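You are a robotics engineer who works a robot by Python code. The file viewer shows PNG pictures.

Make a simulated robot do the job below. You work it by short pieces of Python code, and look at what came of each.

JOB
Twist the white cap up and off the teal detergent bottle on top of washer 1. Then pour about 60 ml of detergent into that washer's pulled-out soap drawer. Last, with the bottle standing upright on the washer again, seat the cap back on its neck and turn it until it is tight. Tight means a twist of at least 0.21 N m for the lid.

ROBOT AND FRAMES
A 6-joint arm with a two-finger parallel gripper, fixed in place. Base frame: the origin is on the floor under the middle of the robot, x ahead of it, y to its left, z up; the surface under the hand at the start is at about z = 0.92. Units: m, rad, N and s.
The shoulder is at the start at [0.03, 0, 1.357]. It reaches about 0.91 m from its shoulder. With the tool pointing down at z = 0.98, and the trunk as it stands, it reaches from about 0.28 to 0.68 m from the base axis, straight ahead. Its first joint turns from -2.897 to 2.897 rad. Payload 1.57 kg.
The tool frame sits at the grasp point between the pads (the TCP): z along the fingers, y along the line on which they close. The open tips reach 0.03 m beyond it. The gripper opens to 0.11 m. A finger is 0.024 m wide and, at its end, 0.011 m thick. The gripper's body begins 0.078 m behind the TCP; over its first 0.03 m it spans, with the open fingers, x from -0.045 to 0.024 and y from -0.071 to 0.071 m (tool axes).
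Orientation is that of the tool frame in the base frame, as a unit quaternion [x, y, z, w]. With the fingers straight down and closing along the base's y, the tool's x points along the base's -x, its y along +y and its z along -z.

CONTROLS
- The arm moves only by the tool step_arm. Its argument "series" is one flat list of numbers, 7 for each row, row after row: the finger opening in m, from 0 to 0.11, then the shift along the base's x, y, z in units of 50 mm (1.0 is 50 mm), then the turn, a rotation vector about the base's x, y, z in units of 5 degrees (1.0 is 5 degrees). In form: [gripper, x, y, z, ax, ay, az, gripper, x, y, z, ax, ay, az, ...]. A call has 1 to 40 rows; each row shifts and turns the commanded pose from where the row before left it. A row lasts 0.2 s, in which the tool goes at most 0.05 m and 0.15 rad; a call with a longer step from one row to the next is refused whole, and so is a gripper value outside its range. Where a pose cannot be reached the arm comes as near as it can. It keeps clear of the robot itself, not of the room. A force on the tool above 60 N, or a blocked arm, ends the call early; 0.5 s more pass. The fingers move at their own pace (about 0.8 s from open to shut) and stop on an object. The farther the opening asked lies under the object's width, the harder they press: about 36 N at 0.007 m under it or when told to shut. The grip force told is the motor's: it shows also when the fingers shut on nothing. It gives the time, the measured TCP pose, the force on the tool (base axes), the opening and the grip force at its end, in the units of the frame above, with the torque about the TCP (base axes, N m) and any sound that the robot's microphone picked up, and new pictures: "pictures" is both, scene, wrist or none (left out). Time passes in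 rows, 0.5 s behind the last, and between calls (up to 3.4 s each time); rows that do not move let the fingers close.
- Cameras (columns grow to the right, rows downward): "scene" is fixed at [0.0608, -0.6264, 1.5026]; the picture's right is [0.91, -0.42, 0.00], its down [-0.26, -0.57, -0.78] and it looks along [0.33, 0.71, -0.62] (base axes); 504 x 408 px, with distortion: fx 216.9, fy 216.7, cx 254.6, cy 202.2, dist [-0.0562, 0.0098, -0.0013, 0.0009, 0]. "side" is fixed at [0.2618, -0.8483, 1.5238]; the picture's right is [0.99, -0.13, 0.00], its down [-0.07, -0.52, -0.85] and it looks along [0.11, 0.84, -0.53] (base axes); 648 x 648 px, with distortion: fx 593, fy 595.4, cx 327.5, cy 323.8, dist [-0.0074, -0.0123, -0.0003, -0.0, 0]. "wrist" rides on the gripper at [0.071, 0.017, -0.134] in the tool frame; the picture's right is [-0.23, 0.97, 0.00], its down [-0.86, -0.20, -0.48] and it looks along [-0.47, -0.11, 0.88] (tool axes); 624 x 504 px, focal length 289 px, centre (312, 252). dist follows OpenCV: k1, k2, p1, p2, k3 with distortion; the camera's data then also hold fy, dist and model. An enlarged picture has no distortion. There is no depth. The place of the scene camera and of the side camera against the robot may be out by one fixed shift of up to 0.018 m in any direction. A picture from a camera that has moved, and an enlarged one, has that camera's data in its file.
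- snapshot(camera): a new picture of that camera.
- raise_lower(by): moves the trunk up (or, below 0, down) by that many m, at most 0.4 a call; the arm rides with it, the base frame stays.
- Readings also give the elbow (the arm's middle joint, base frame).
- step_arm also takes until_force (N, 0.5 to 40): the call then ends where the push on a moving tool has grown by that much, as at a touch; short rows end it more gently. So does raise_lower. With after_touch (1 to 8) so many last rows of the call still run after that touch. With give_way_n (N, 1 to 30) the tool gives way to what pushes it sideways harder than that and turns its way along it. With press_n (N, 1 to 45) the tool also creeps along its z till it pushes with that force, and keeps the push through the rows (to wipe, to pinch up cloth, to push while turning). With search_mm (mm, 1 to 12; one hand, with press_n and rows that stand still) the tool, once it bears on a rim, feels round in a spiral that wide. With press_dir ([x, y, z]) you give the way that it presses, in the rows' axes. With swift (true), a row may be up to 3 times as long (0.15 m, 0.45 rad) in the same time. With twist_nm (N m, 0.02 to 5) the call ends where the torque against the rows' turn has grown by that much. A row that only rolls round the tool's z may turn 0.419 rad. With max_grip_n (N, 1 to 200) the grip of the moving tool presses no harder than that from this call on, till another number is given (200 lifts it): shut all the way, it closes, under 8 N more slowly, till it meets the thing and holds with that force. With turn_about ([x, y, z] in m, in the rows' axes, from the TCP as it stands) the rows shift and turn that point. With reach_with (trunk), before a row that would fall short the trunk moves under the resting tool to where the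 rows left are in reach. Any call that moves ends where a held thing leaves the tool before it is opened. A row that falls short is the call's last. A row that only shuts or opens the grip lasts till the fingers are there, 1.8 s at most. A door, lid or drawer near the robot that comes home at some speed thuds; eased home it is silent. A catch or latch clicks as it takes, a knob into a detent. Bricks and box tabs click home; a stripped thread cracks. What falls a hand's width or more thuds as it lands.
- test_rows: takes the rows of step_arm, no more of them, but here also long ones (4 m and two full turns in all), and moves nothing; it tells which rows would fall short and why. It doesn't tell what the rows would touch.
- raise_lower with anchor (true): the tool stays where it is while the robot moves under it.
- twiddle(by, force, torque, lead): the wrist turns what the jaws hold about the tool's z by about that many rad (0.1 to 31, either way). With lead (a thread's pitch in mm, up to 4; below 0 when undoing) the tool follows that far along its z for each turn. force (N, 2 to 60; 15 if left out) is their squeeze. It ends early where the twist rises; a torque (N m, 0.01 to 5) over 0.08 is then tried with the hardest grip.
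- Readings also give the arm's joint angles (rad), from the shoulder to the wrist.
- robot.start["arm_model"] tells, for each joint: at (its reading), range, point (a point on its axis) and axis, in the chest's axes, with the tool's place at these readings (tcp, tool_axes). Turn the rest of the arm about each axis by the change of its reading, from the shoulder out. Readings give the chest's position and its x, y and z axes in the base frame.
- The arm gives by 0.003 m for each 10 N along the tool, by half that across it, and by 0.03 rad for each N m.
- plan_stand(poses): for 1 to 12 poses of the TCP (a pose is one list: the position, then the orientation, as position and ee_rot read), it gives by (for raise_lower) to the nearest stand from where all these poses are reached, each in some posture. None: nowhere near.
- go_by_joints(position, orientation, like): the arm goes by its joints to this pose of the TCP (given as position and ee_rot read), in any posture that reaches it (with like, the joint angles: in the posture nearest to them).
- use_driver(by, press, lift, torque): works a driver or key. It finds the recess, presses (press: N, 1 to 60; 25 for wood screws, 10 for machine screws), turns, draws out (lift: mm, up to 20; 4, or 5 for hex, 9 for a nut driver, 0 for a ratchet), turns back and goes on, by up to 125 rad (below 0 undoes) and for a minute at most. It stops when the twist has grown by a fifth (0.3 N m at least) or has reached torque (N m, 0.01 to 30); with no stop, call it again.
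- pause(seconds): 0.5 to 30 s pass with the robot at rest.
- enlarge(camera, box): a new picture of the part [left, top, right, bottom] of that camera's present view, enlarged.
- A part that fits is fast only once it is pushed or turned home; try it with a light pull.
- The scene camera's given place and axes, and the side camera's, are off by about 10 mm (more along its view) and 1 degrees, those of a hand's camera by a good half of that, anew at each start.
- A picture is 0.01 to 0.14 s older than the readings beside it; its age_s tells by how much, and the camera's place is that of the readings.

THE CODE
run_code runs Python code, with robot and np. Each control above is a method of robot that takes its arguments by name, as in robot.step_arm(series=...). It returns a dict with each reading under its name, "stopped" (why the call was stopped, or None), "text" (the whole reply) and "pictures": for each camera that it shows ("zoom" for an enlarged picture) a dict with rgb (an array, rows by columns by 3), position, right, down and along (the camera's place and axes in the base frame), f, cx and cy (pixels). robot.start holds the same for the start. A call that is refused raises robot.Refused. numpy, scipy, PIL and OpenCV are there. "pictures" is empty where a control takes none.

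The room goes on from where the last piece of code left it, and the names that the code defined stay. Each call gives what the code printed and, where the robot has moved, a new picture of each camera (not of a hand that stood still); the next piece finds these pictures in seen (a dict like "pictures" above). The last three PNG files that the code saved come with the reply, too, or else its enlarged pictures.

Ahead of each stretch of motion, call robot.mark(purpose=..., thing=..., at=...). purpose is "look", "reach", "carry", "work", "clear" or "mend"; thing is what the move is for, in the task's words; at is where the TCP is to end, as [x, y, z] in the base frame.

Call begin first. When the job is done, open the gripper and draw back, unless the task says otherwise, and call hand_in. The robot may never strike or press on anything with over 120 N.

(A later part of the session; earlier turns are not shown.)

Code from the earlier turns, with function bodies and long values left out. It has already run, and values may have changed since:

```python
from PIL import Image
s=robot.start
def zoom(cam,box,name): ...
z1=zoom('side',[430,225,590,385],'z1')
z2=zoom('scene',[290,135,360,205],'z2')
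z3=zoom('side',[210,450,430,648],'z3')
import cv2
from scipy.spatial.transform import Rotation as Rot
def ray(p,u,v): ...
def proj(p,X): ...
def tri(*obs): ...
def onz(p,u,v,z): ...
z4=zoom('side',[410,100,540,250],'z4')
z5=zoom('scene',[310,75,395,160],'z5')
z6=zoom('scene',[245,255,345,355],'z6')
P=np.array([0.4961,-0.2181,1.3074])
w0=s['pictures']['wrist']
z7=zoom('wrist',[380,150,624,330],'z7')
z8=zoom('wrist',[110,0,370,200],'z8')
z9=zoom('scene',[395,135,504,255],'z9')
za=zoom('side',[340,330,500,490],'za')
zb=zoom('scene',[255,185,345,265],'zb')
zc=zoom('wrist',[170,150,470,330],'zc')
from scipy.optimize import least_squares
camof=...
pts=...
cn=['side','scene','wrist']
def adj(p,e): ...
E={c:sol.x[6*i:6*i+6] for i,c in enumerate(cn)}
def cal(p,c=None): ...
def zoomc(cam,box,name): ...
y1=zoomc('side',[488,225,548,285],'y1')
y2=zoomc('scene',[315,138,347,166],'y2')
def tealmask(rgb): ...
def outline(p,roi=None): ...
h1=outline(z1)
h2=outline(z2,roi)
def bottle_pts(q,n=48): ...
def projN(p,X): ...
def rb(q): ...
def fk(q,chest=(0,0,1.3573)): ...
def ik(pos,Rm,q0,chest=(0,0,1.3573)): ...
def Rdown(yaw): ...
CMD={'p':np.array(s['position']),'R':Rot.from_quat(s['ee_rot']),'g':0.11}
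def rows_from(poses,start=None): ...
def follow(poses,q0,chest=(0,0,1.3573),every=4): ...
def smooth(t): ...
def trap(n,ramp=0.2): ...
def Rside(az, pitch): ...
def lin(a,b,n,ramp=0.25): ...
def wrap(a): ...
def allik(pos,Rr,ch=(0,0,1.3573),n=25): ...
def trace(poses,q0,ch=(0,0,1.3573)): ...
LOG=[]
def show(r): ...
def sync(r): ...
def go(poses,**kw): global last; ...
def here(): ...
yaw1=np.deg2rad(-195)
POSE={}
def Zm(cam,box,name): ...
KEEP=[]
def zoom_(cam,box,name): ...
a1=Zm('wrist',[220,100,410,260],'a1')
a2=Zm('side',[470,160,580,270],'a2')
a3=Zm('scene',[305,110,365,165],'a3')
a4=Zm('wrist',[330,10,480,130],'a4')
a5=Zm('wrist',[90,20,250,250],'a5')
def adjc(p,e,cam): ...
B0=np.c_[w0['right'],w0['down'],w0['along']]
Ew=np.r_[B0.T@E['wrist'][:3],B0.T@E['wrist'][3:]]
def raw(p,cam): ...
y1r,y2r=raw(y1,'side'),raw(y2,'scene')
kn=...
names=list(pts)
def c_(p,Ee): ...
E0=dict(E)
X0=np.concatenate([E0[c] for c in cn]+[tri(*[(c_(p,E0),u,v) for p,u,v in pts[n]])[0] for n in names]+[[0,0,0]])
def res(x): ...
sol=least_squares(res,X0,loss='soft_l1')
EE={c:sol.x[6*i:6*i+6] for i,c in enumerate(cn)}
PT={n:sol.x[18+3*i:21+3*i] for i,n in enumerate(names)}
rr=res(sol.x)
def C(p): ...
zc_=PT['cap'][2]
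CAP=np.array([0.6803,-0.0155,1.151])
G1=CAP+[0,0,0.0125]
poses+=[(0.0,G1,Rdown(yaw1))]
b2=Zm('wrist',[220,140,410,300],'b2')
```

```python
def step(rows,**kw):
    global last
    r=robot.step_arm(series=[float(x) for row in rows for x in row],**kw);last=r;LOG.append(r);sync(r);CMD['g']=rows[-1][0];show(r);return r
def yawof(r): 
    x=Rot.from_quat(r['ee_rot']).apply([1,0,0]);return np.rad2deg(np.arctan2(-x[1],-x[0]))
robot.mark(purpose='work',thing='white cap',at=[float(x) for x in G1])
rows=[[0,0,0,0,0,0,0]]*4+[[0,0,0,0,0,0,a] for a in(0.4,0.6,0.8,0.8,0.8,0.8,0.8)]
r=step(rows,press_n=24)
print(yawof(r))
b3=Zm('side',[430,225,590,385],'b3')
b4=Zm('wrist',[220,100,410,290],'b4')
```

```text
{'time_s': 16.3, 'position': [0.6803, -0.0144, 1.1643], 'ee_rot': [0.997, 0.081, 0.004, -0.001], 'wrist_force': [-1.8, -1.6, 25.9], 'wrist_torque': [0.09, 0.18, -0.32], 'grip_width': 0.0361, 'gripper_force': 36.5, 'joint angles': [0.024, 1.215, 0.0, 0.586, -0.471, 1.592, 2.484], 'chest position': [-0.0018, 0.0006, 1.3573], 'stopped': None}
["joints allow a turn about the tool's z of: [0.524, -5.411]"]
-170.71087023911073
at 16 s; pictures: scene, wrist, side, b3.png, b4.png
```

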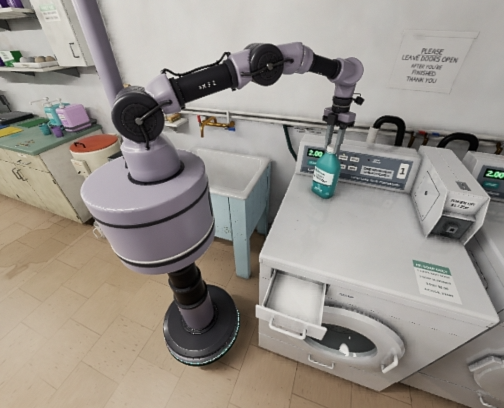

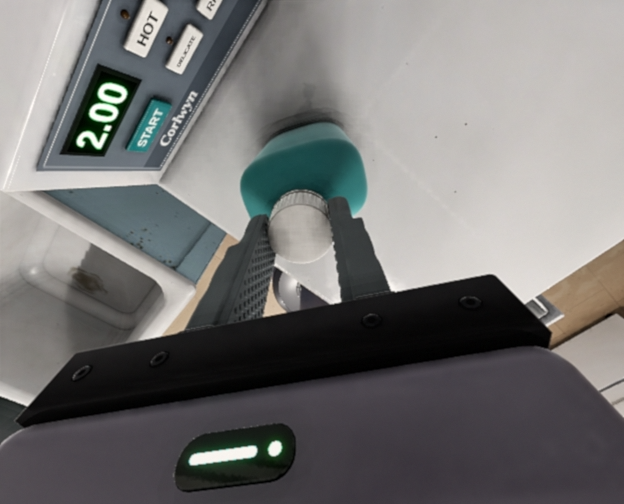

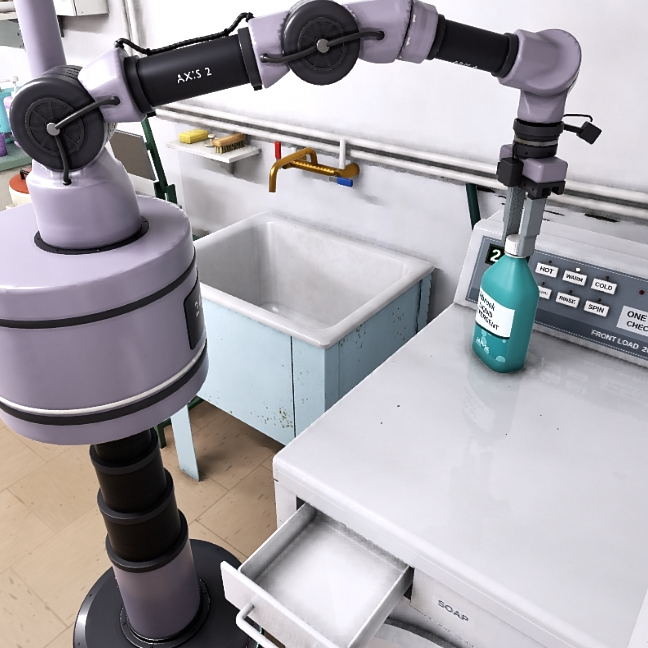

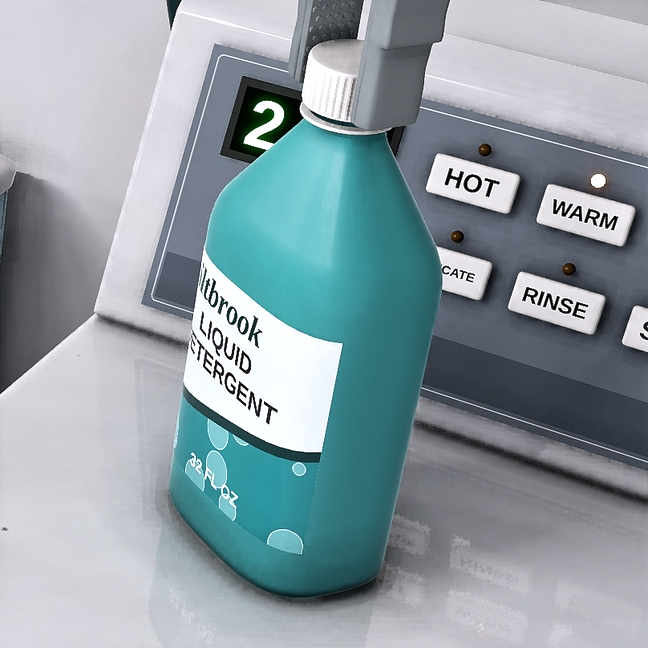

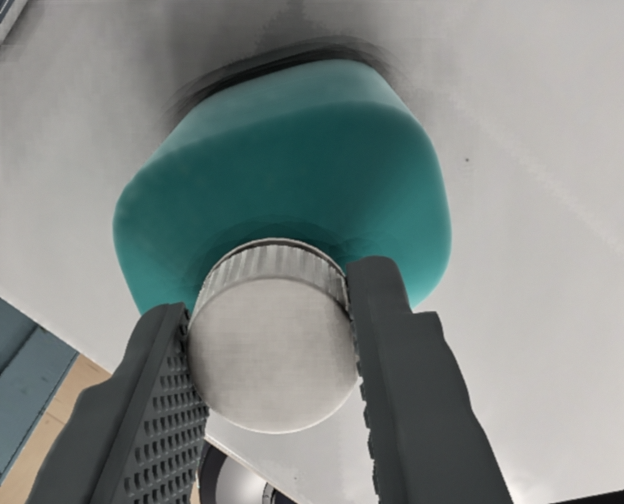

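```python
def hull(p,minarea=1500,roi=None):
    m=tealmask(p['rgb'])
    if roi is not None:m=m*roi
    m=cv2.morphologyEx(m,cv2.MORPH_OPEN,np.ones((3,3),np.uint8))
    n,l,st,_=cv2.connectedComponentsWithStats(m)
    big=1+np.argmax(st[1:,4])
    ys,xs=np.nonzero(l==big)
    return cv2.convexHull(np.c_[xs,ys].astype(np.float32))[:,0]
def dirs(*rng):
    a=np.deg2rad(np.concatenate([np.arange(x,y,5) for x,y in rng]));return np.c_[np.cos(a),np.sin(a)]
Z=0.9223
def rb2(q,views):
    X=bottle_pts(q,120);r=[]
    for p,h,Dd in views:
        dist=np.linalg.norm(p['position']-[q[0],q[1],1.05])
        r+=list(((projN(p,X)@Dd.T).max(0)-(h@Dd.T).max(0))/p['f']*1000*dist)
    return np.array(r)
V0=[(C(z1),h1,dirs((-45,45),(140,230))),(C(z2),h2,dirs((-45,45),(140,230))),(C(a1),hull(a1),dirs((-40,45),(130,240)))]
sb=least_squares(lambda q:np.r_[rb2(q,V0),(q[7]-0.2)*1000,(q[9]-0.004)*1000],[0.68,-0.0155,0,0.05,0.035,3,0.15,0.2,0.014,0.004],x_scale=[.01,.01,.1,.01,.01,1,.01,.01,.01,.01],loss='soft_l1');print(sb.x,np.rad2deg(sb.x[2]),sb.cost)
SH=sb.x[3:]
def fitpose(views,x0=(0.68,-0.0155,0)):
    so=least_squares(lambda q:rb2(np.r_[q,SH],views),x0,x_scale=[.01,.01,.1],loss='soft_l1');print('bottle',so.x[:2],'yaw',round(np.rad2deg(so.x[2]),1),'cost',round(so.cost,1));return so.x
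fitpose([(C(b2),hull(b2),dirs((-20,35),(150,220)))])
fitpose([(C(b3),hull(b3),dirs((-45,45),(140,230))),(C(b4),hull(b4),dirs((-30,35),(150,230)))],(0.68,-0.0155,0.2))
fitpose([(C(b4),hull(b4),dirs((-30,35),(150,230)))],(0.68,-0.0155,0.2))
```

```text
[ 0.6799 -0.0156 -0.0547  0.0512  0.0357  2.9505  0.1486  0.1994  0.0137
  0.0044] -3.131842969963571 17.941826648947313
bottle [ 0.6833 -0.0141] yaw -3.0 cost 0.2
bottle [ 0.6794 -0.015 ] yaw 11.8 cost 16.4
bottle [ 0.6815 -0.0153] yaw 12.0 cost 2.9
at 16 s; pictures: none, as the robot has not moved
```

```python
rows=[[0,0,0,0,0,0,0]]*3+[[0,0,0,0,0,0,a] for a in(0.4,0.6,0.8,0.8,0.8,0.8,0.8)]
r=step(rows,press_n=38)
print(yawof(r))
b3=Zm('side',[430,225,590,385],'b3')
b4=Zm('wrist',[220,100,410,290],'b4')
fitpose([(C(b3),hull(b3),dirs((-45,45),(140,230))),(C(b4),hull(b4),dirs((-30,35),(150,230)))],(0.68,-0.0155,0.2))
```

```text
{'time_s': 19.0, 'position': [0.6802, -0.0146, 1.1644], 'ee_rot': [0.954, 0.301, 0.007, 0.001], 'wrist_force': [1.5, -2.2, 38.4], 'wrist_torque': [0.12, 0.03, -0.01], 'grip_width': 0.0361, 'gripper_force': 36.3, 'joint angles': [0.024, 1.215, 0.0, 0.592, -0.464, 1.581, 2.037], 'chest position': [-0.0033, 0.0005, 1.3574], 'stopped': None}
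["joints allow a turn about the tool's z of: [0.873, -5.061]"]
-144.975375184302
bottle [ 0.6792 -0.0155] yaw 12.3 cost 11.2
at 19 s; pictures: scene, wrist, side, b3.png, b4.png
```

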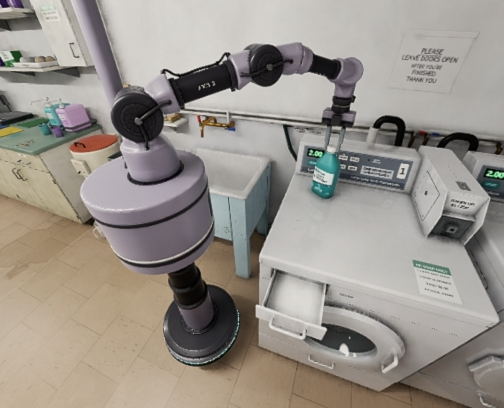

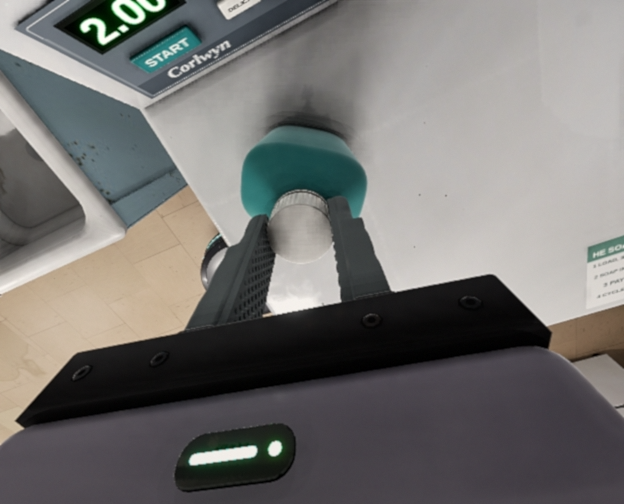

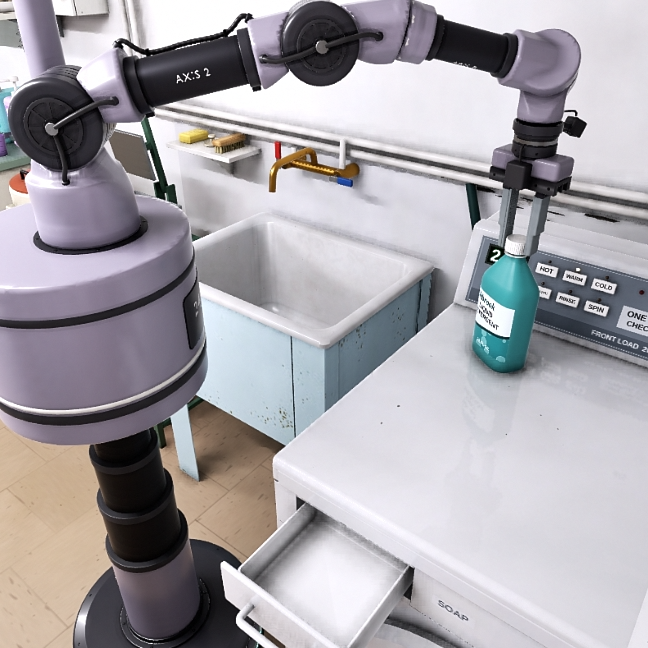

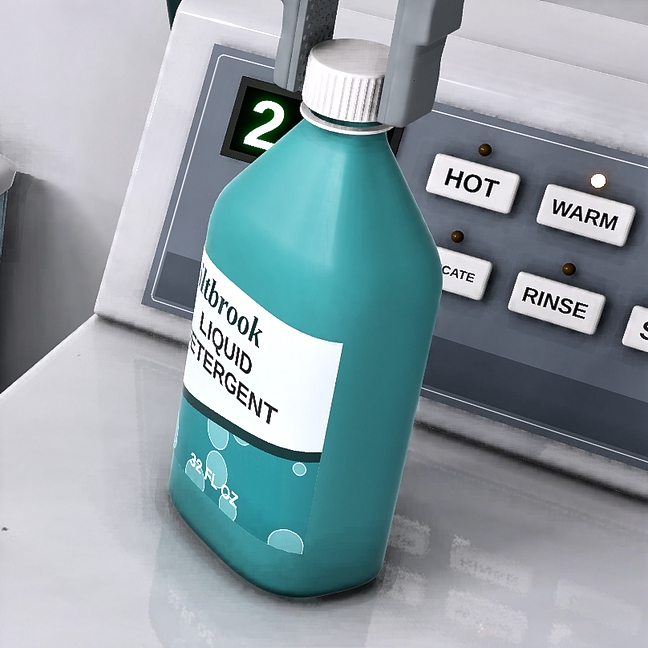

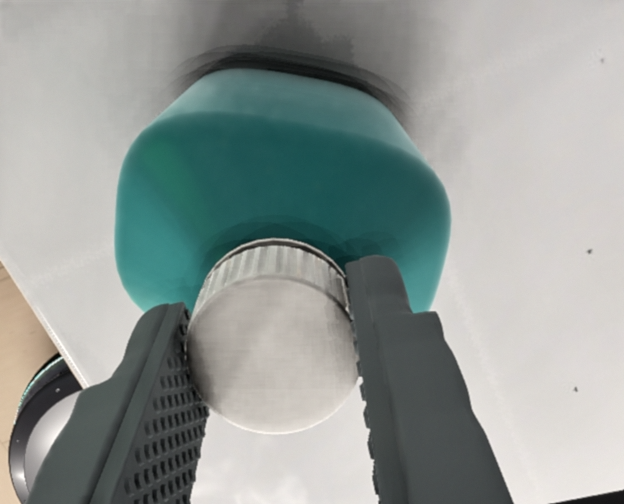

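```python
tot=278;T=trap(22,0.15);d=np.diff(np.r_[0,T])*tot/5
rows=[[0,0,0,0,0,0,a] for a in d]
r=step(rows,press_n=4)
print(yawof(r))
b3=Zm('side',[430,225,590,385],'b3')
b4=Zm('wrist',[220,100,410,290],'b4')
b5=Zm('side',[488,220,548,280],'b5')
fitpose([(C(b3),hull(b3),dirs((-45,45),(140,230))),(C(b4),hull(b4),dirs((-30,35),(150,230)))],(0.68,-0.0155,0.2))
```

```text
{'time_s': 23.7, 'position': [0.6804, -0.0145, 1.1663], 'ee_rot': [0.917, -0.399, 0.0, 0.002], 'wrist_force': [-0.7, 0.9, 3.7], 'wrist_torque': [-0.06, 0.08, -0.02], 'grip_width': 0.0361, 'gripper_force': 35.8, 'joint angles': [0.021, 1.216, 0.0, 0.571, -0.487, 1.62, -2.824], 'chest position': [-0.0002, -0.0002, 1.357], 'stopped': None}
["joints allow a turn about the tool's z of: [5.76, -0.175]"]
132.97105431189982
bottle [ 0.6799 -0.0145] yaw 13.7 cost 28.8
at 24 s; pictures: scene, wrist, side, b3.png, b4.png, b5.png
```

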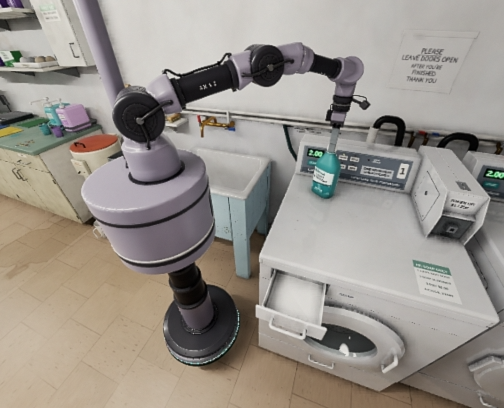

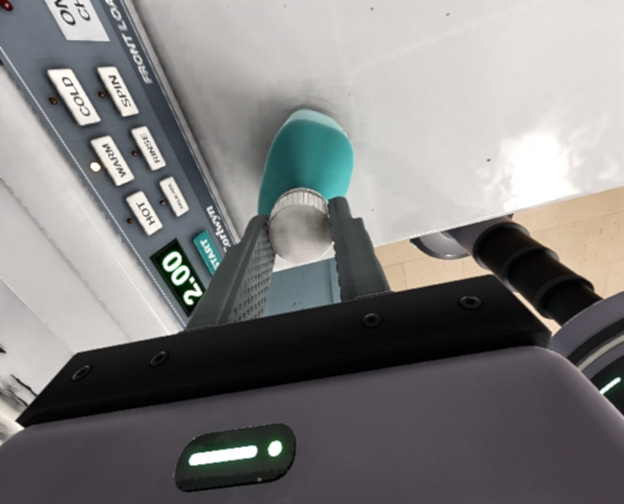

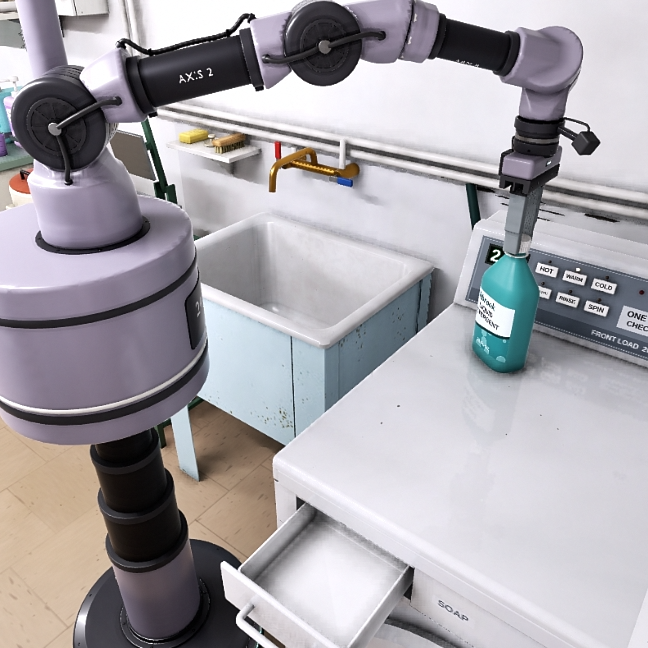

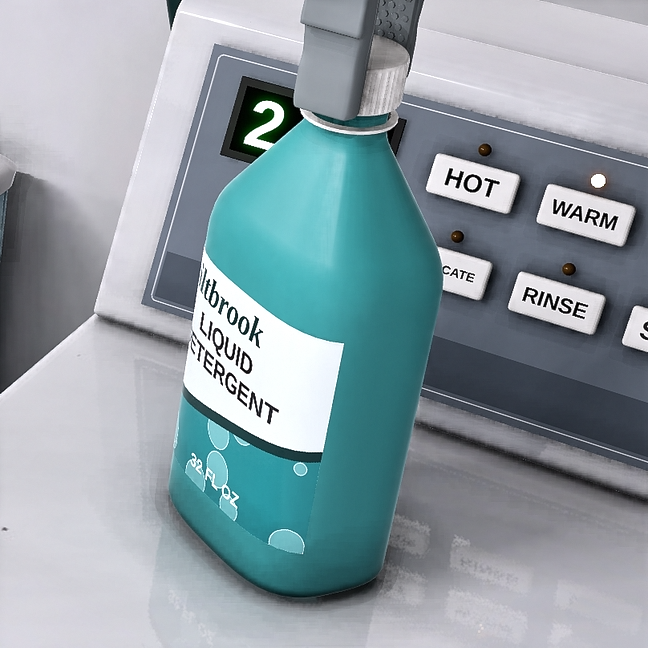

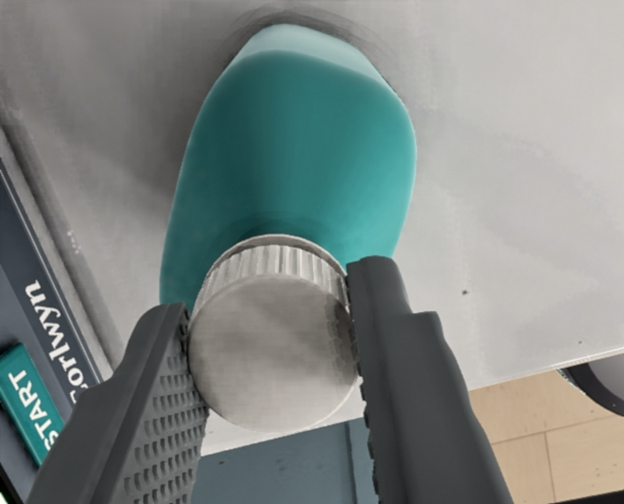

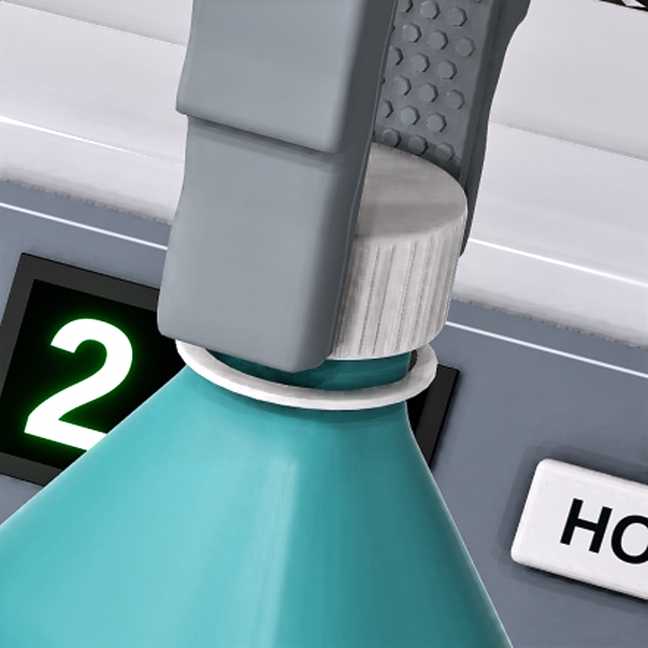

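```python
rows=[[0,0,0,0.04,0,0,0]]*3+[[0,0,0,0,0,0,0]]*2
r=step(rows)
b5=Zm('side',[488,220,548,280],'b5')
```

```text
{'time_s': 24.8, 'position': [0.6817, -0.0139, 1.1714], 'ee_rot': [0.917, -0.4, 0.0, 0.001], 'wrist_force': [-0.6, -0.4, 0.1], 'mean force': [-0.22, -0.33, -0.15], 'wrist_torque': [-0.01, -0.02, 0.0], 'grip_width': 0.0361, 'gripper_force': 35.8, 'joint angles': [0.021, 1.208, 0.0, 0.571, -0.49, 1.628, -2.826], 'chest position': [0.0002, -0.0002, 1.357], 'stopped': None}
["joints allow a turn about the tool's z of: [5.76, -0.175]"]
at 25 s; pictures: scene, wrist, side, b5.png
```

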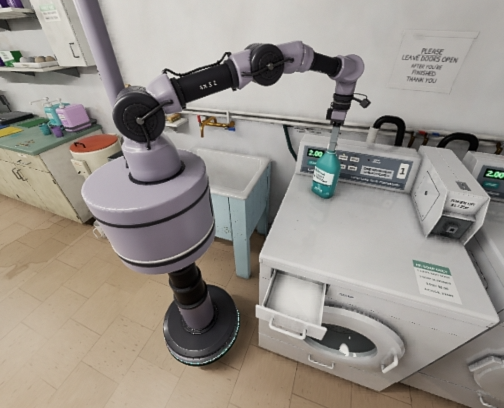

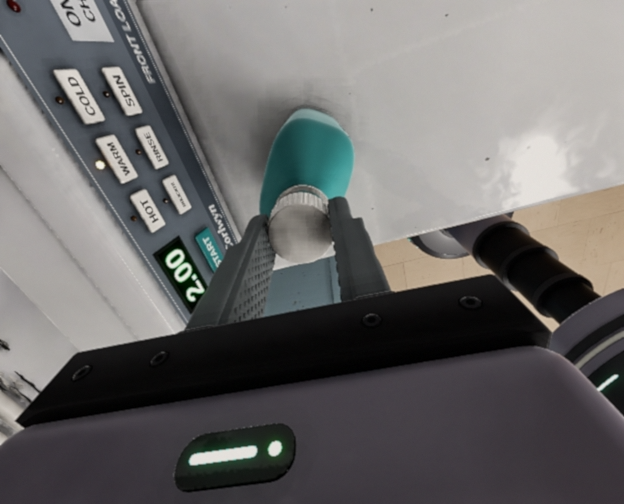

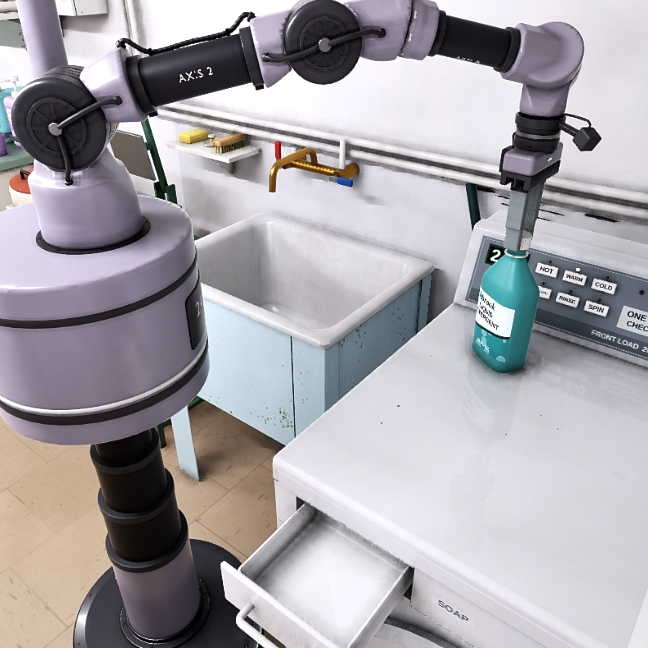

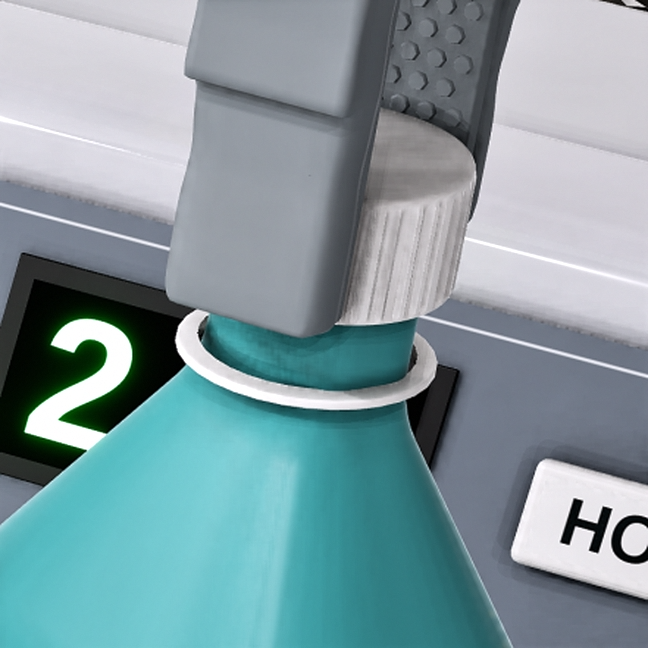

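```python
from scipy.interpolate import CubicSpline
def bez(ctrl,n,ramp=0.25):
    ctrl=np.array(ctrl,float);t=np.linspace(0,1,400);m=len(ctrl)-1
    from math import comb
    Bz=sum(comb(m,i)*((1-t)**(m-i)*t**i)[:,None]*ctrl[i] for i in range(m+1))
    L=np.r_[0,np.cumsum(np.linalg.norm(np.diff(Bz,axis=0),axis=1))];T=trap(n,ramp)
    return [np.array([np.interp(x*L[-1],L,Bz[:,k]) for k in range(3)]) for x in T],T
CP=np.array([0.595,-0.175,0.9535]);yawc=np.deg2rad(118)
p0=CMD['p'].copy();y0=np.deg2rad(yawof(last))
up=[(0,p0+[0,0,dz],Rdown(y0)) for dz in(0.006,0.016)]
pp,T=bez([p0+[0,0,0.016],p0+[0,0,0.075],CP+[0,0,0.30],CP+[0,0,0.15],CP+[0,0,0.008]],14)
poses=up+[(0,p,Rdown(y0+(yawc-y0)*t)) for p,t in zip(pp,T)]
for g,p,_ in poses:print(p,round(np.linalg.norm(p[:2]-CAP[:2]),3))
trace(poses,last['joint angles'])
print(robot.test_rows(series=rows_from(poses))['text'])
robot.mark(purpose='carry',thing='white cap',at=[float(x) for x in CP])
r=go(poses)
r=step([[0,0,0,-0.04,0,0,0]]*7,until_force=3)
```

```text
[ 0.6817 -0.0139  1.1774] 0.002
[ 0.6817 -0.0139  1.1874] 0.002
[ 0.6814 -0.0144  1.1927] 0.002
[ 0.6777 -0.0213  1.2064] 0.006
[ 0.6667 -0.0417  1.2188] 0.03
[ 0.6492 -0.0743  1.2204] 0.066
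[ 0.6326 -0.1051  1.2081] 0.102
[ 0.6189 -0.1307  1.185 ] 0.131
[ 0.6088 -0.1494  1.1544] 0.152
[ 0.6022 -0.1617  1.12  ] 0.166
[ 0.5982 -0.1691  1.0837] 0.174
[ 0.5961 -0.173   1.0467] 0.179
[ 0.5952 -0.1746  1.0094] 0.18
[ 0.595  -0.175   0.9828] 0.181
[ 0.595  -0.175   0.9668] 0.181
[ 0.595  -0.175   0.9615] 0.181
   end [ 0.3   1.33  0.    1.03 -0.24  0.91 -2.6 ] err 0.0 maxstep 0.16 lim margin [2.56 0.73 0.49 2.34 1.16 0.14] min|j6| 0.91
every row is in reach
{'time_s': 28.5, 'position': [0.5944, -0.1769, 0.9607], 'ee_rot': [0.859, -0.512, 0.001, 0.0], 'wrist_force': [-0.1, -0.6, -0.4], 'wrist_torque': [-0.09, -0.03, 0.0], 'grip_width': 0.0361, 'gripper_force': 35.8, 'joint angles': [0.302, 1.332, 0.0, 1.028, -0.241, 0.911, -2.608], 'chest position': [0.0002, -0.0002, 1.357], 'stopped': None}
["joints allow a turn about the tool's z of: [5.585, -0.349]"]
{'time_s': 30.3, 'position': [0.5946, -0.1745, 0.9516], 'ee_rot': [0.859, -0.512, 0.001, 0.0], 'wrist_force': [-0.1, -0.4, 1.4], 'wrist_torque': [-0.03, 0.02, -0.01], 'grip_width': 0.0361, 'gripper_force': 36.0, 'joint angles': [0.3, 1.353, 0.0, 1.011, -0.241, 0.906, -2.604], 'chest position': [0.0001, -0.0001, 1.357], 'stopped': "stopped in row 7: the force on the tool changed by as much as was asked; the commanded pose now lies on the row's line, as far along as the tool got"}
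["joints allow a turn about the tool's z of: [5.585, -0.349]", "stopped in row 7: the force on the tool changed by as much as was asked; the commanded pose now lies on the row's line, as far along as the tool got"]
at 30 s; pictures: scene, wrist, side
```

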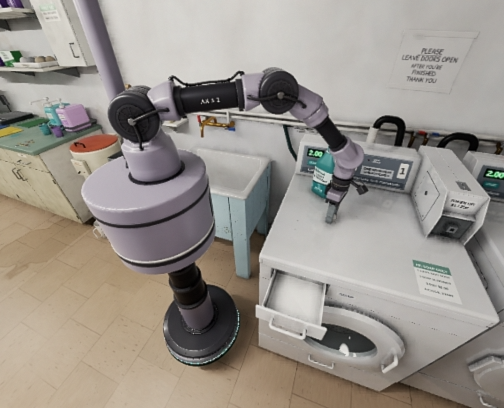

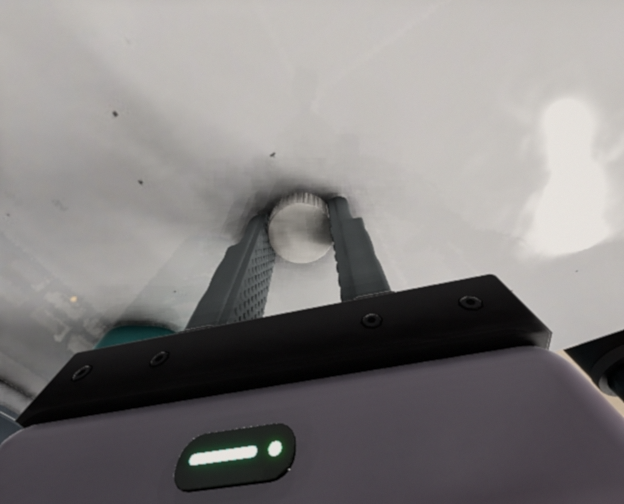

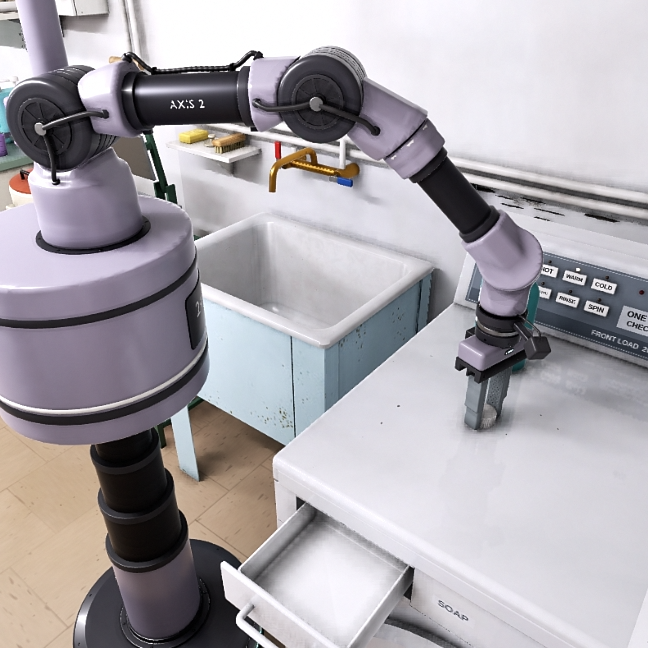

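```python
CAPSET=(np.array(last['position']),Rot.from_quat(last['ee_rot']))
capref=Zm('wrist',[240,160,370,290],'capref')
Z=0.9215
sd=C({**s['pictures']['side']}) if False else adj(s['pictures']['side'],EE['side'])
for uv in[(209,355),(199,270),(206,378)]:
    o,d=ray(sd,*uv);t=-(o[:2]@d[:2])/(d[:2]@d[:2]);print('body radius',np.linalg.norm((o+t*d)[:2]),(o+t*d)[2])
BOT=np.array([0.6797,-0.0152,Z]);byaw=np.deg2rad(12.5);pitch=np.deg2rad(15)
RG=Rside(byaw,pitch);tz=RG.apply([0,0,1])
GB=BOT+[0,0,0.092]
PRE=GB-0.10*tz
qs=allik(PRE,RG);print(np.round(qs,2),np.round(allik(GB,RG),2))
qA=[q for q in qs if q[5]<0][0]
qL,e=ik(CAPSET[0]+[0,0,0.06],CAPSET[1].as_matrix(),last['joint angles']);print(np.round(qL,2))
def handpts(g=0.11):
    L=[]
    for sy in(-1,1):
        for x in(-.012,.012):
            L+=[(x,sy*g/2,.03),(x,sy*(g/2+.011),.03),(x,sy*(g/2+.018),-.005),(x,sy*(g/2+.018),-.07)]
        for x in(-.045,.024):L+=[(x,sy*.071,-.078),(x,sy*.071,-.108),(x,sy*.06,-.14)]
    L+=[(0.095,0.02,-0.134),(0.06,0.02,-0.11)]
    return np.array(L)
for t in np.linspace(0,1,11):
    q=qL+(qA-qL)*t;p,Rm,J=fk(q);H=handpts()@Rm.T+p
    print(round(t,1),p,Rm[:,2],'minz',round(H[:,2].min(),3),'dist bottle',round(np.linalg.norm(H[:,:2]-BOT[:2],axis=1).min(),3),np.round(J[4],2))
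```

```text
body radius 0.16971189781708027 0.9526643946886316
body radius 0.17146772741303362 1.1151687580050322
body radius 0.1593719072408476 0.9039630030331058
[[ 0.26  1.28  0.    1.98  0.05 -1.7  -2.68]
 [ 0.26  1.28  0.    1.98  2.16  1.7  -0.57]] [[ 0.16  1.39  0.    1.61  0.   -1.39 -2.69]
 [ 0.16  1.39  0.    1.61  2.35  1.39 -0.34]]
[ 0.3   1.21  0.    1.11 -0.25  0.95 -2.62]
0.0 [ 0.5946 -0.1745  1.0116] [ 0.0017 -0.001  -1.    ] minz 0.982 dist bottle 0.097 [ 0.59 -0.17  1.25]
0.1 [ 0.6063 -0.182   0.9883] [ 0.1192 -0.063  -0.9909] minz 0.953 dist bottle 0.098 [ 0.58 -0.17  1.23]
0.2 [ 0.6177 -0.1842  0.9712] [ 0.2438 -0.1052 -0.9641] minz 0.932 dist bottle 0.099 [ 0.56 -0.16  1.21]
0.3 [ 0.6276 -0.1811  0.9603] [ 0.3703 -0.127  -0.9202] minz 0.919 dist bottle 0.1 [ 0.54 -0.15  1.18]
0.4 [ 0.6351 -0.1728  0.9556] [ 0.4938 -0.1288 -0.86  ] minz 0.913 dist bottle 0.091 [ 0.52 -0.14  1.16]
0.5 [ 0.6392 -0.1596  0.9569] [ 0.6098 -0.1113 -0.7847] minz 0.915 dist bottle 0.077 [ 0.49 -0.13  1.15]
0.6 [ 0.6392 -0.1418  0.964 ] [ 0.7138 -0.0757 -0.6962] minz 0.923 dist bottle 0.062 [ 0.47 -0.12  1.13]
0.7 [ 0.6342 -0.12    0.9763] [ 0.8021 -0.0238 -0.5967] minz 0.939 dist bottle 0.043 [ 0.44 -0.11  1.12]
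0.8 [ 0.6239 -0.0947  0.9935] [ 0.8714  0.0425 -0.4887] minz 0.961 dist bottle 0.027 [ 0.41 -0.11  1.11]
0.9 [ 0.6077 -0.0665  1.0147] [ 0.9191  0.121  -0.3751] minz 0.988 dist bottle 0.046 [ 0.38 -0.1   1.11]
1.0 [ 0.5854 -0.0361  1.0394] [ 0.943   0.2091 -0.2588] minz 1.016 dist bottle 0.085 [ 0.36 -0.09  1.1 ]
at 30 s; pictures: capref.png
```

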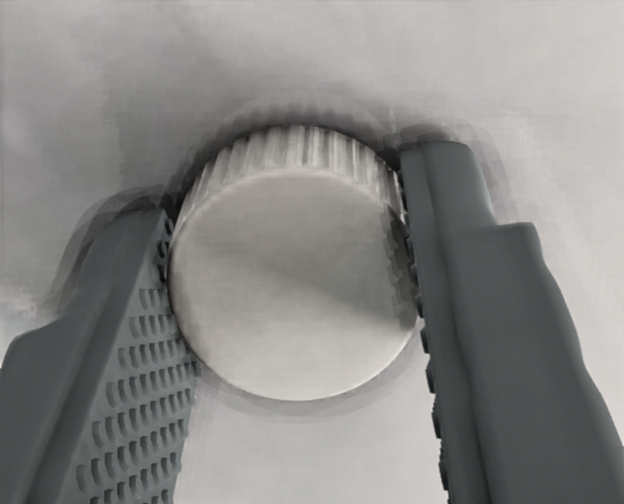

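```python
def wristpath(pp,ws,q0,ch=(0,0,1.3573)):
    q=np.array(q0,float);out=[];Q=[]
    for p,w in zip(pp,ws):
        q=q.copy();q[4:]=w
        def f(x):
            qq=q.copy();qq[[0,1,3]]=x;return fk(qq,ch)[0]-p
        q[[0,1,3]]=least_squares(f,q[[0,1,3]],method='lm').x
        out.append(Rot.from_matrix(fk(q,ch)[1]));Q.append(q)
    return out,np.array(Q)
def clearance(poses):
    for i,(g,p,Rr) in enumerate(poses):
        H=Rr.apply(handpts(g))+p
        print(i,round(g,3),p,'minz',round(H[:,2].min(),3),'dB',round(np.linalg.norm(H[:,:2]-BOT[:2],axis=1).min(),3))
def steps(poses):
    a=np.array(rows_from(poses)).reshape(-1,7);print('max shift',np.linalg.norm(a[:,1:4],axis=1).max()*0.05,'max turn',np.deg2rad(5*np.linalg.norm(a[:,4:],axis=1).max()),'n',len(a))
p0,R0=CAPSET
q0,_=ik(p0,R0.as_matrix(),last['joint angles'])
n=24
pp,T=bez([p0+[0,0,0.012],p0+[0,0,0.10],[0.52,-0.15,1.07],PRE-0.08*tz,PRE],n,0.15)
Tw=np.r_[0,trap(n-2,0.15),1]
ws=[q0[4:]+(qA[4:]-q0[4:])*t for t in Tw]
Rs,Q=wristpath(pp,ws,q0)
poses=[(0.056,p0,R0),(0.056,p0+[0,0,0.004],R0),(0.056,p0+[0,0,0.012],R0)]+[(min(0.11,0.056+0.054*t*2),p,Rr) for p,Rr,t in zip(pp,Rs,T)]
poses[-1]=(0.11,PRE,RG)
print(np.round(Q[:,5],2));clearance(poses);steps(poses)
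print(robot.test_rows(series=rows_from(poses))['text'])
```

```text
[ 0.9   0.88  0.82  0.71  0.57  0.43  0.29  0.16  0.02 -0.12 -0.26 -0.4
 -0.54 -0.68 -0.82 -0.95 -1.09 -1.23 -1.37 -1.51 -1.61 -1.68 -1.7  -1.7 ]
0 0.056 [ 0.5946 -0.1745  0.9516] minz 0.922 dB 0.097
1 0.056 [ 0.5946 -0.1745  0.9556] minz 0.926 dB 0.097
2 0.056 [ 0.5946 -0.1745  0.9636] minz 0.934 dB 0.097
3 0.057 [ 0.5946 -0.1745  0.9653] minz 0.935 dB 0.097
4 0.059 [ 0.5944 -0.1744  0.9702] minz 0.94 dB 0.097
5 0.063 [ 0.5938 -0.1742  0.9784] minz 0.947 dB 0.097
6 0.068 [ 0.5919 -0.1734  0.9898] minz 0.957 dB 0.098
7 0.073 [ 0.5887 -0.1719  1.0012] minz 0.966 dB 0.103
8 0.078 [ 0.5844 -0.1695  1.012 ] minz 0.976 dB 0.11
9 0.084 [ 0.5789 -0.166   1.022 ] minz 0.984 dB 0.119
10 0.089 [ 0.5726 -0.1613  1.0309] minz 0.992 dB 0.119
11 0.094 [ 0.5658 -0.1553  1.0386] minz 0.998 dB 0.117
12 0.099 [ 0.559  -0.148   1.0449] minz 1.003 dB 0.114
13 0.105 [ 0.5524 -0.1394  1.0498] minz 1.008 dB 0.108
14 0.11 [ 0.5466 -0.1297  1.0534] minz 1.011 dB 0.103
15 0.11 [ 0.5419 -0.119   1.0558] minz 1.013 dB 0.102
16 0.11 [ 0.5387 -0.1076  1.057 ] minz 1.015 dB 0.101
17 0.11 [ 0.5373 -0.0958  1.0571] minz 1.016 dB 0.102
18 0.11 [ 0.5379 -0.084   1.0562] minz 1.017 dB 0.103
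19 0.11 [ 0.5408 -0.0726  1.0546] minz 1.017 dB 0.104
20 0.11 [ 0.5459 -0.0622  1.0522] minz 1.017 dB 0.103
21 0.11 [ 0.5531 -0.0531  1.0494] minz 1.017 dB 0.101
22 0.11 [ 0.562  -0.0458  1.0464] minz 1.018 dB 0.097
23 0.11 [ 0.5718 -0.0405  1.0433] minz 1.019 dB 0.093
24 0.11 [ 0.5792 -0.0377  1.0411] minz 1.019 dB 0.089
25 0.11 [ 0.5838 -0.0365  1.0398] minz 1.017 dB 0.086
26 0.11 [ 0.5854 -0.0361  1.0394] minz 1.016 dB 0.085
max shift 0.011890401723868758 max turn 0.11095908016714053 n 27
every row is in reach
at 30 s; pictures: scene, wrist, side
```

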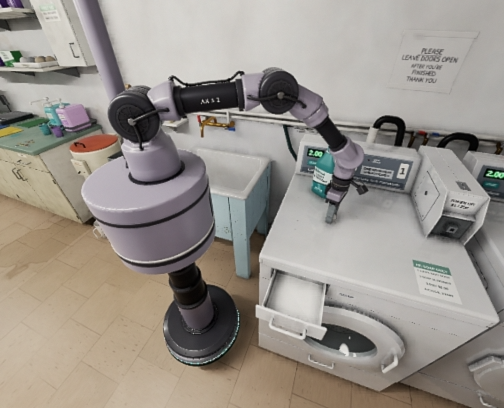

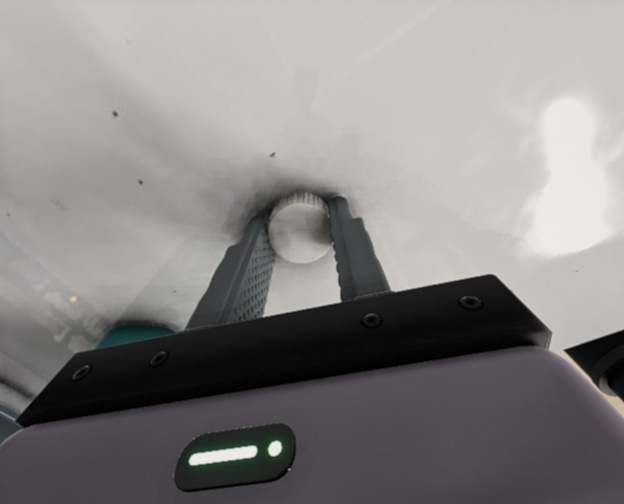

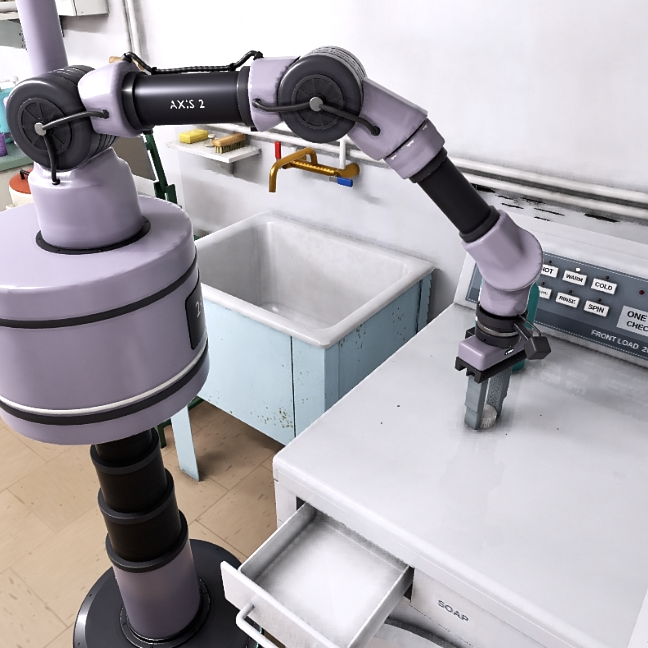

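```python
best=None
for n in(19,20,21,22):
    pp,T=bez([p0+[0,0,0.012],p0+[0,0,0.10],[0.52,-0.15,1.07],PRE-0.08*tz,PRE],n,0.15)
    Tw=np.r_[0,trap(n-2,0.15),1]
    ws=[q0[4:]+(qA[4:]-q0[4:])*t for t in Tw]
    Rs,Q=wristpath(pp,ws,q0);m=np.abs(Q[:,5]).min()
    ps=[(0.056,p0,R0),(0.056,p0+[0,0,0.004],R0),(0.056,p0+[0,0,0.012],R0)]+[(min(0.11,0.056+0.054*t*2),p,Rr) for p,Rr,t in zip(pp,Rs,T)]
    ps[-1]=(0.11,PRE,RG)
    print(n,m);steps(ps)
    if best is None or m>best[0]:best=(m,ps)
poses=best[1];OUT1=poses
t=robot.test_rows(series=rows_from(poses))['text'];print(t)
assert 'every row' in t
robot.mark(purpose='clear',thing='white cap',at=[float(x) for x in p0+[0,0,0.012]])
r=go(poses[:1])
robot.mark(purpose='reach',thing='teal detergent bottle',at=[float(x) for x in GB])
r=go(poses[1:])
c1=Zm('wrist',[170,0,450,290],'c1')
c2=Zm('side',[400,225,590,415],'c2')
```

```text
19 0.0475291207875469
max shift 0.015038929157589457 max turn 0.14219744892108424 n 22
20 0.06062415257867915
max shift 0.014296176674034048 max turn 0.1307213937951959 n 23
21 0.0024761185637277583
max shift 0.013611670098882781 max turn 0.12315153741900002 n 24
22 0.05897526375914974
max shift 0.012980530891282253 max turn 0.11885557359681778 n 25
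every row is in reach
{'time_s': 30.9, 'position': [0.5946, -0.1745, 0.9515], 'ee_rot': [0.859, -0.512, 0.001, 0.0], 'wrist_force': [-0.1, 0.0, -0.6], 'mean force': [0.17, -0.01, 0.07], 'wrist_torque': [0.0, 0.02, -0.01], 'grip_width': 0.0565, 'gripper_force': 0.1, 'joint angles': [0.3, 1.353, 0.0, 1.012, -0.241, 0.906, -2.604], 'chest position': [0.0002, -0.0002, 1.357], 'stopped': None}
["joints allow a turn about the tool's z of: [5.585, -0.349]"]
{'time_s': 35.5, 'position': [0.5869, -0.0383, 1.0401], 'ee_rot': [0.789, 0.086, 0.605, -0.067], 'wrist_force': [-0.2, 0.5, 0.3], 'wrist_torque': [0.0, -0.04, -0.02], 'grip_width': 0.1101, 'gripper_force': 0.1, 'joint angles': [0.267, 1.274, 0.0, 1.981, 0.037, -1.691, -2.679], 'chest position': [0.0002, -0.0004, 1.357], 'stopped': None}
["joints allow a turn about the tool's z of: [5.585, -0.175]"]
at 35 s; pictures: scene, wrist, side, c1.png, c2.png
```

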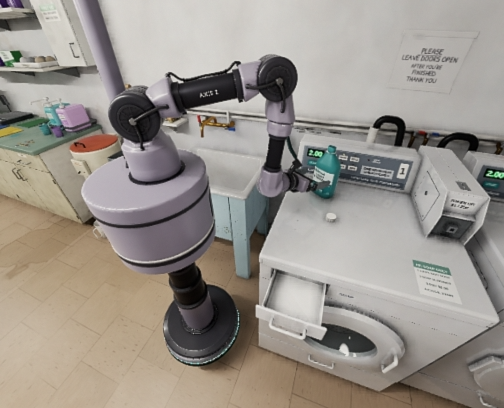

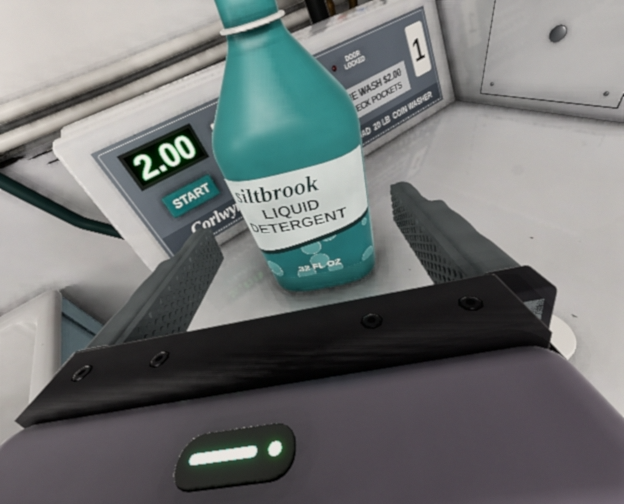

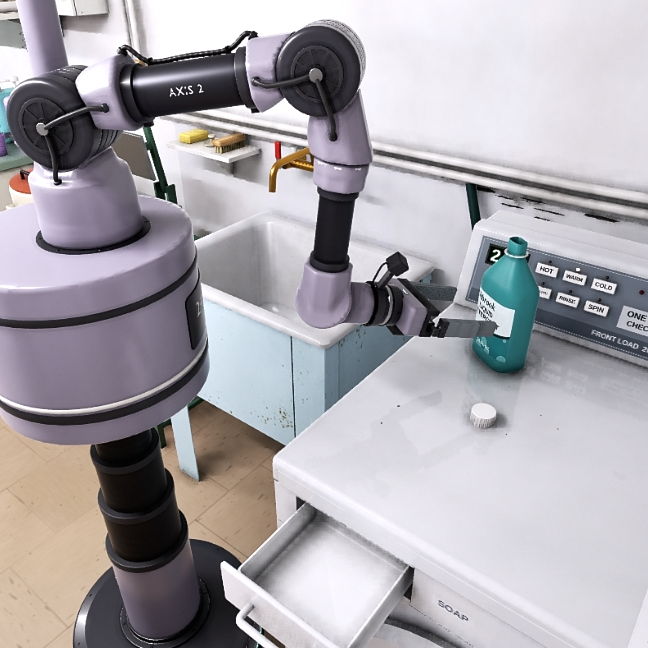

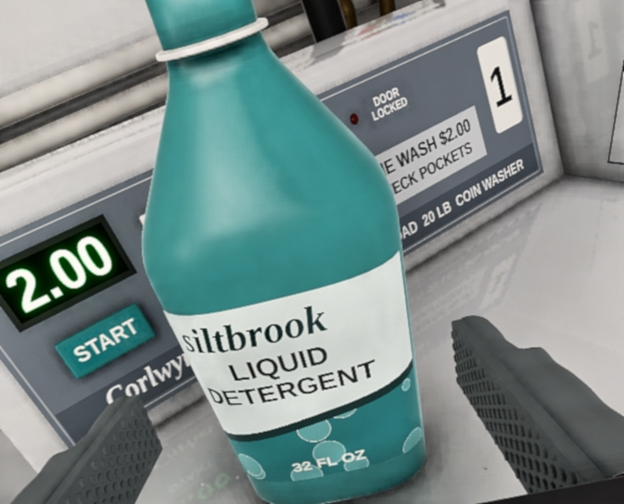

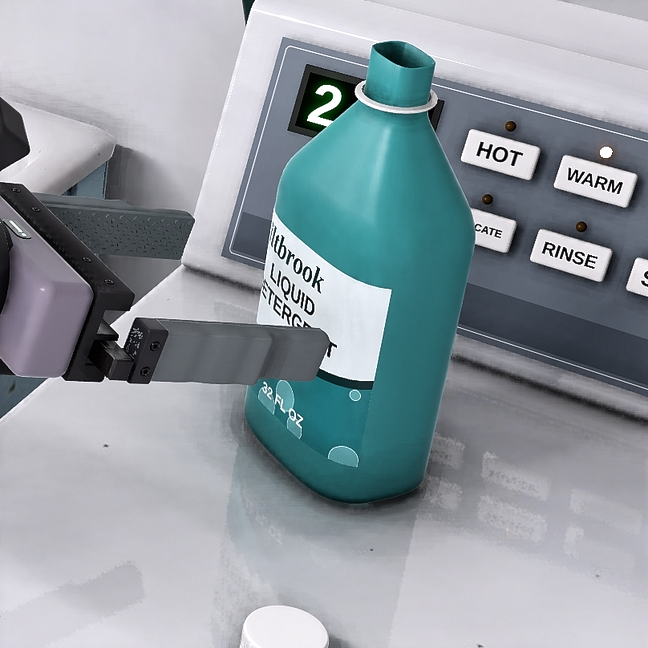

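```python
c3=Zm('side',[492,225,542,275],'c3')
c4=Zm('scene',[317,139,345,163],'c4')
cw=C(c1)
fw=np.array([np.cos(byaw),np.sin(byaw),0]);lf=np.array([-np.sin(byaw),np.cos(byaw),0])
im=c1['rgb'].copy()
q=np.r_[BOT[:2],byaw,SH]
for u,v in projN(cw,bottle_pts(q,90)):cv2.circle(im,(int(round(u)),int(round(v))),1,(255,0,0),-1)
pp_,Rr,g=POSE[id(c1)]
for sy in(-1,1):
    for x in(-.011,.011):
        u,v=proj(cw,pp_+Rr.apply([x,sy*0.0562,0.03]));cv2.circle(im,(int(round(u)),int(round(v))),2,(255,255,0),-1)
Image.fromarray(im).save('o1.png')
m=tealmask(c1['rgb']);m[310:,:175]=0;m[300:400,:185]=0
for v in(250,280):
    xs=np.nonzero(m[v])[0];print(v,xs.min(),xs.max())
print('cmd',CMD['p'],'meas',last['position'],(np.array(last['position'])-CMD['p'])@lf)
```

```text
250 142 401
280 149 404
cmd [ 0.5854 -0.0361  1.0394] meas [0.5869, -0.0383, 1.0401] -0.0024668415910145073
at 35 s; pictures: c3.png, c4.png, o1.png
```

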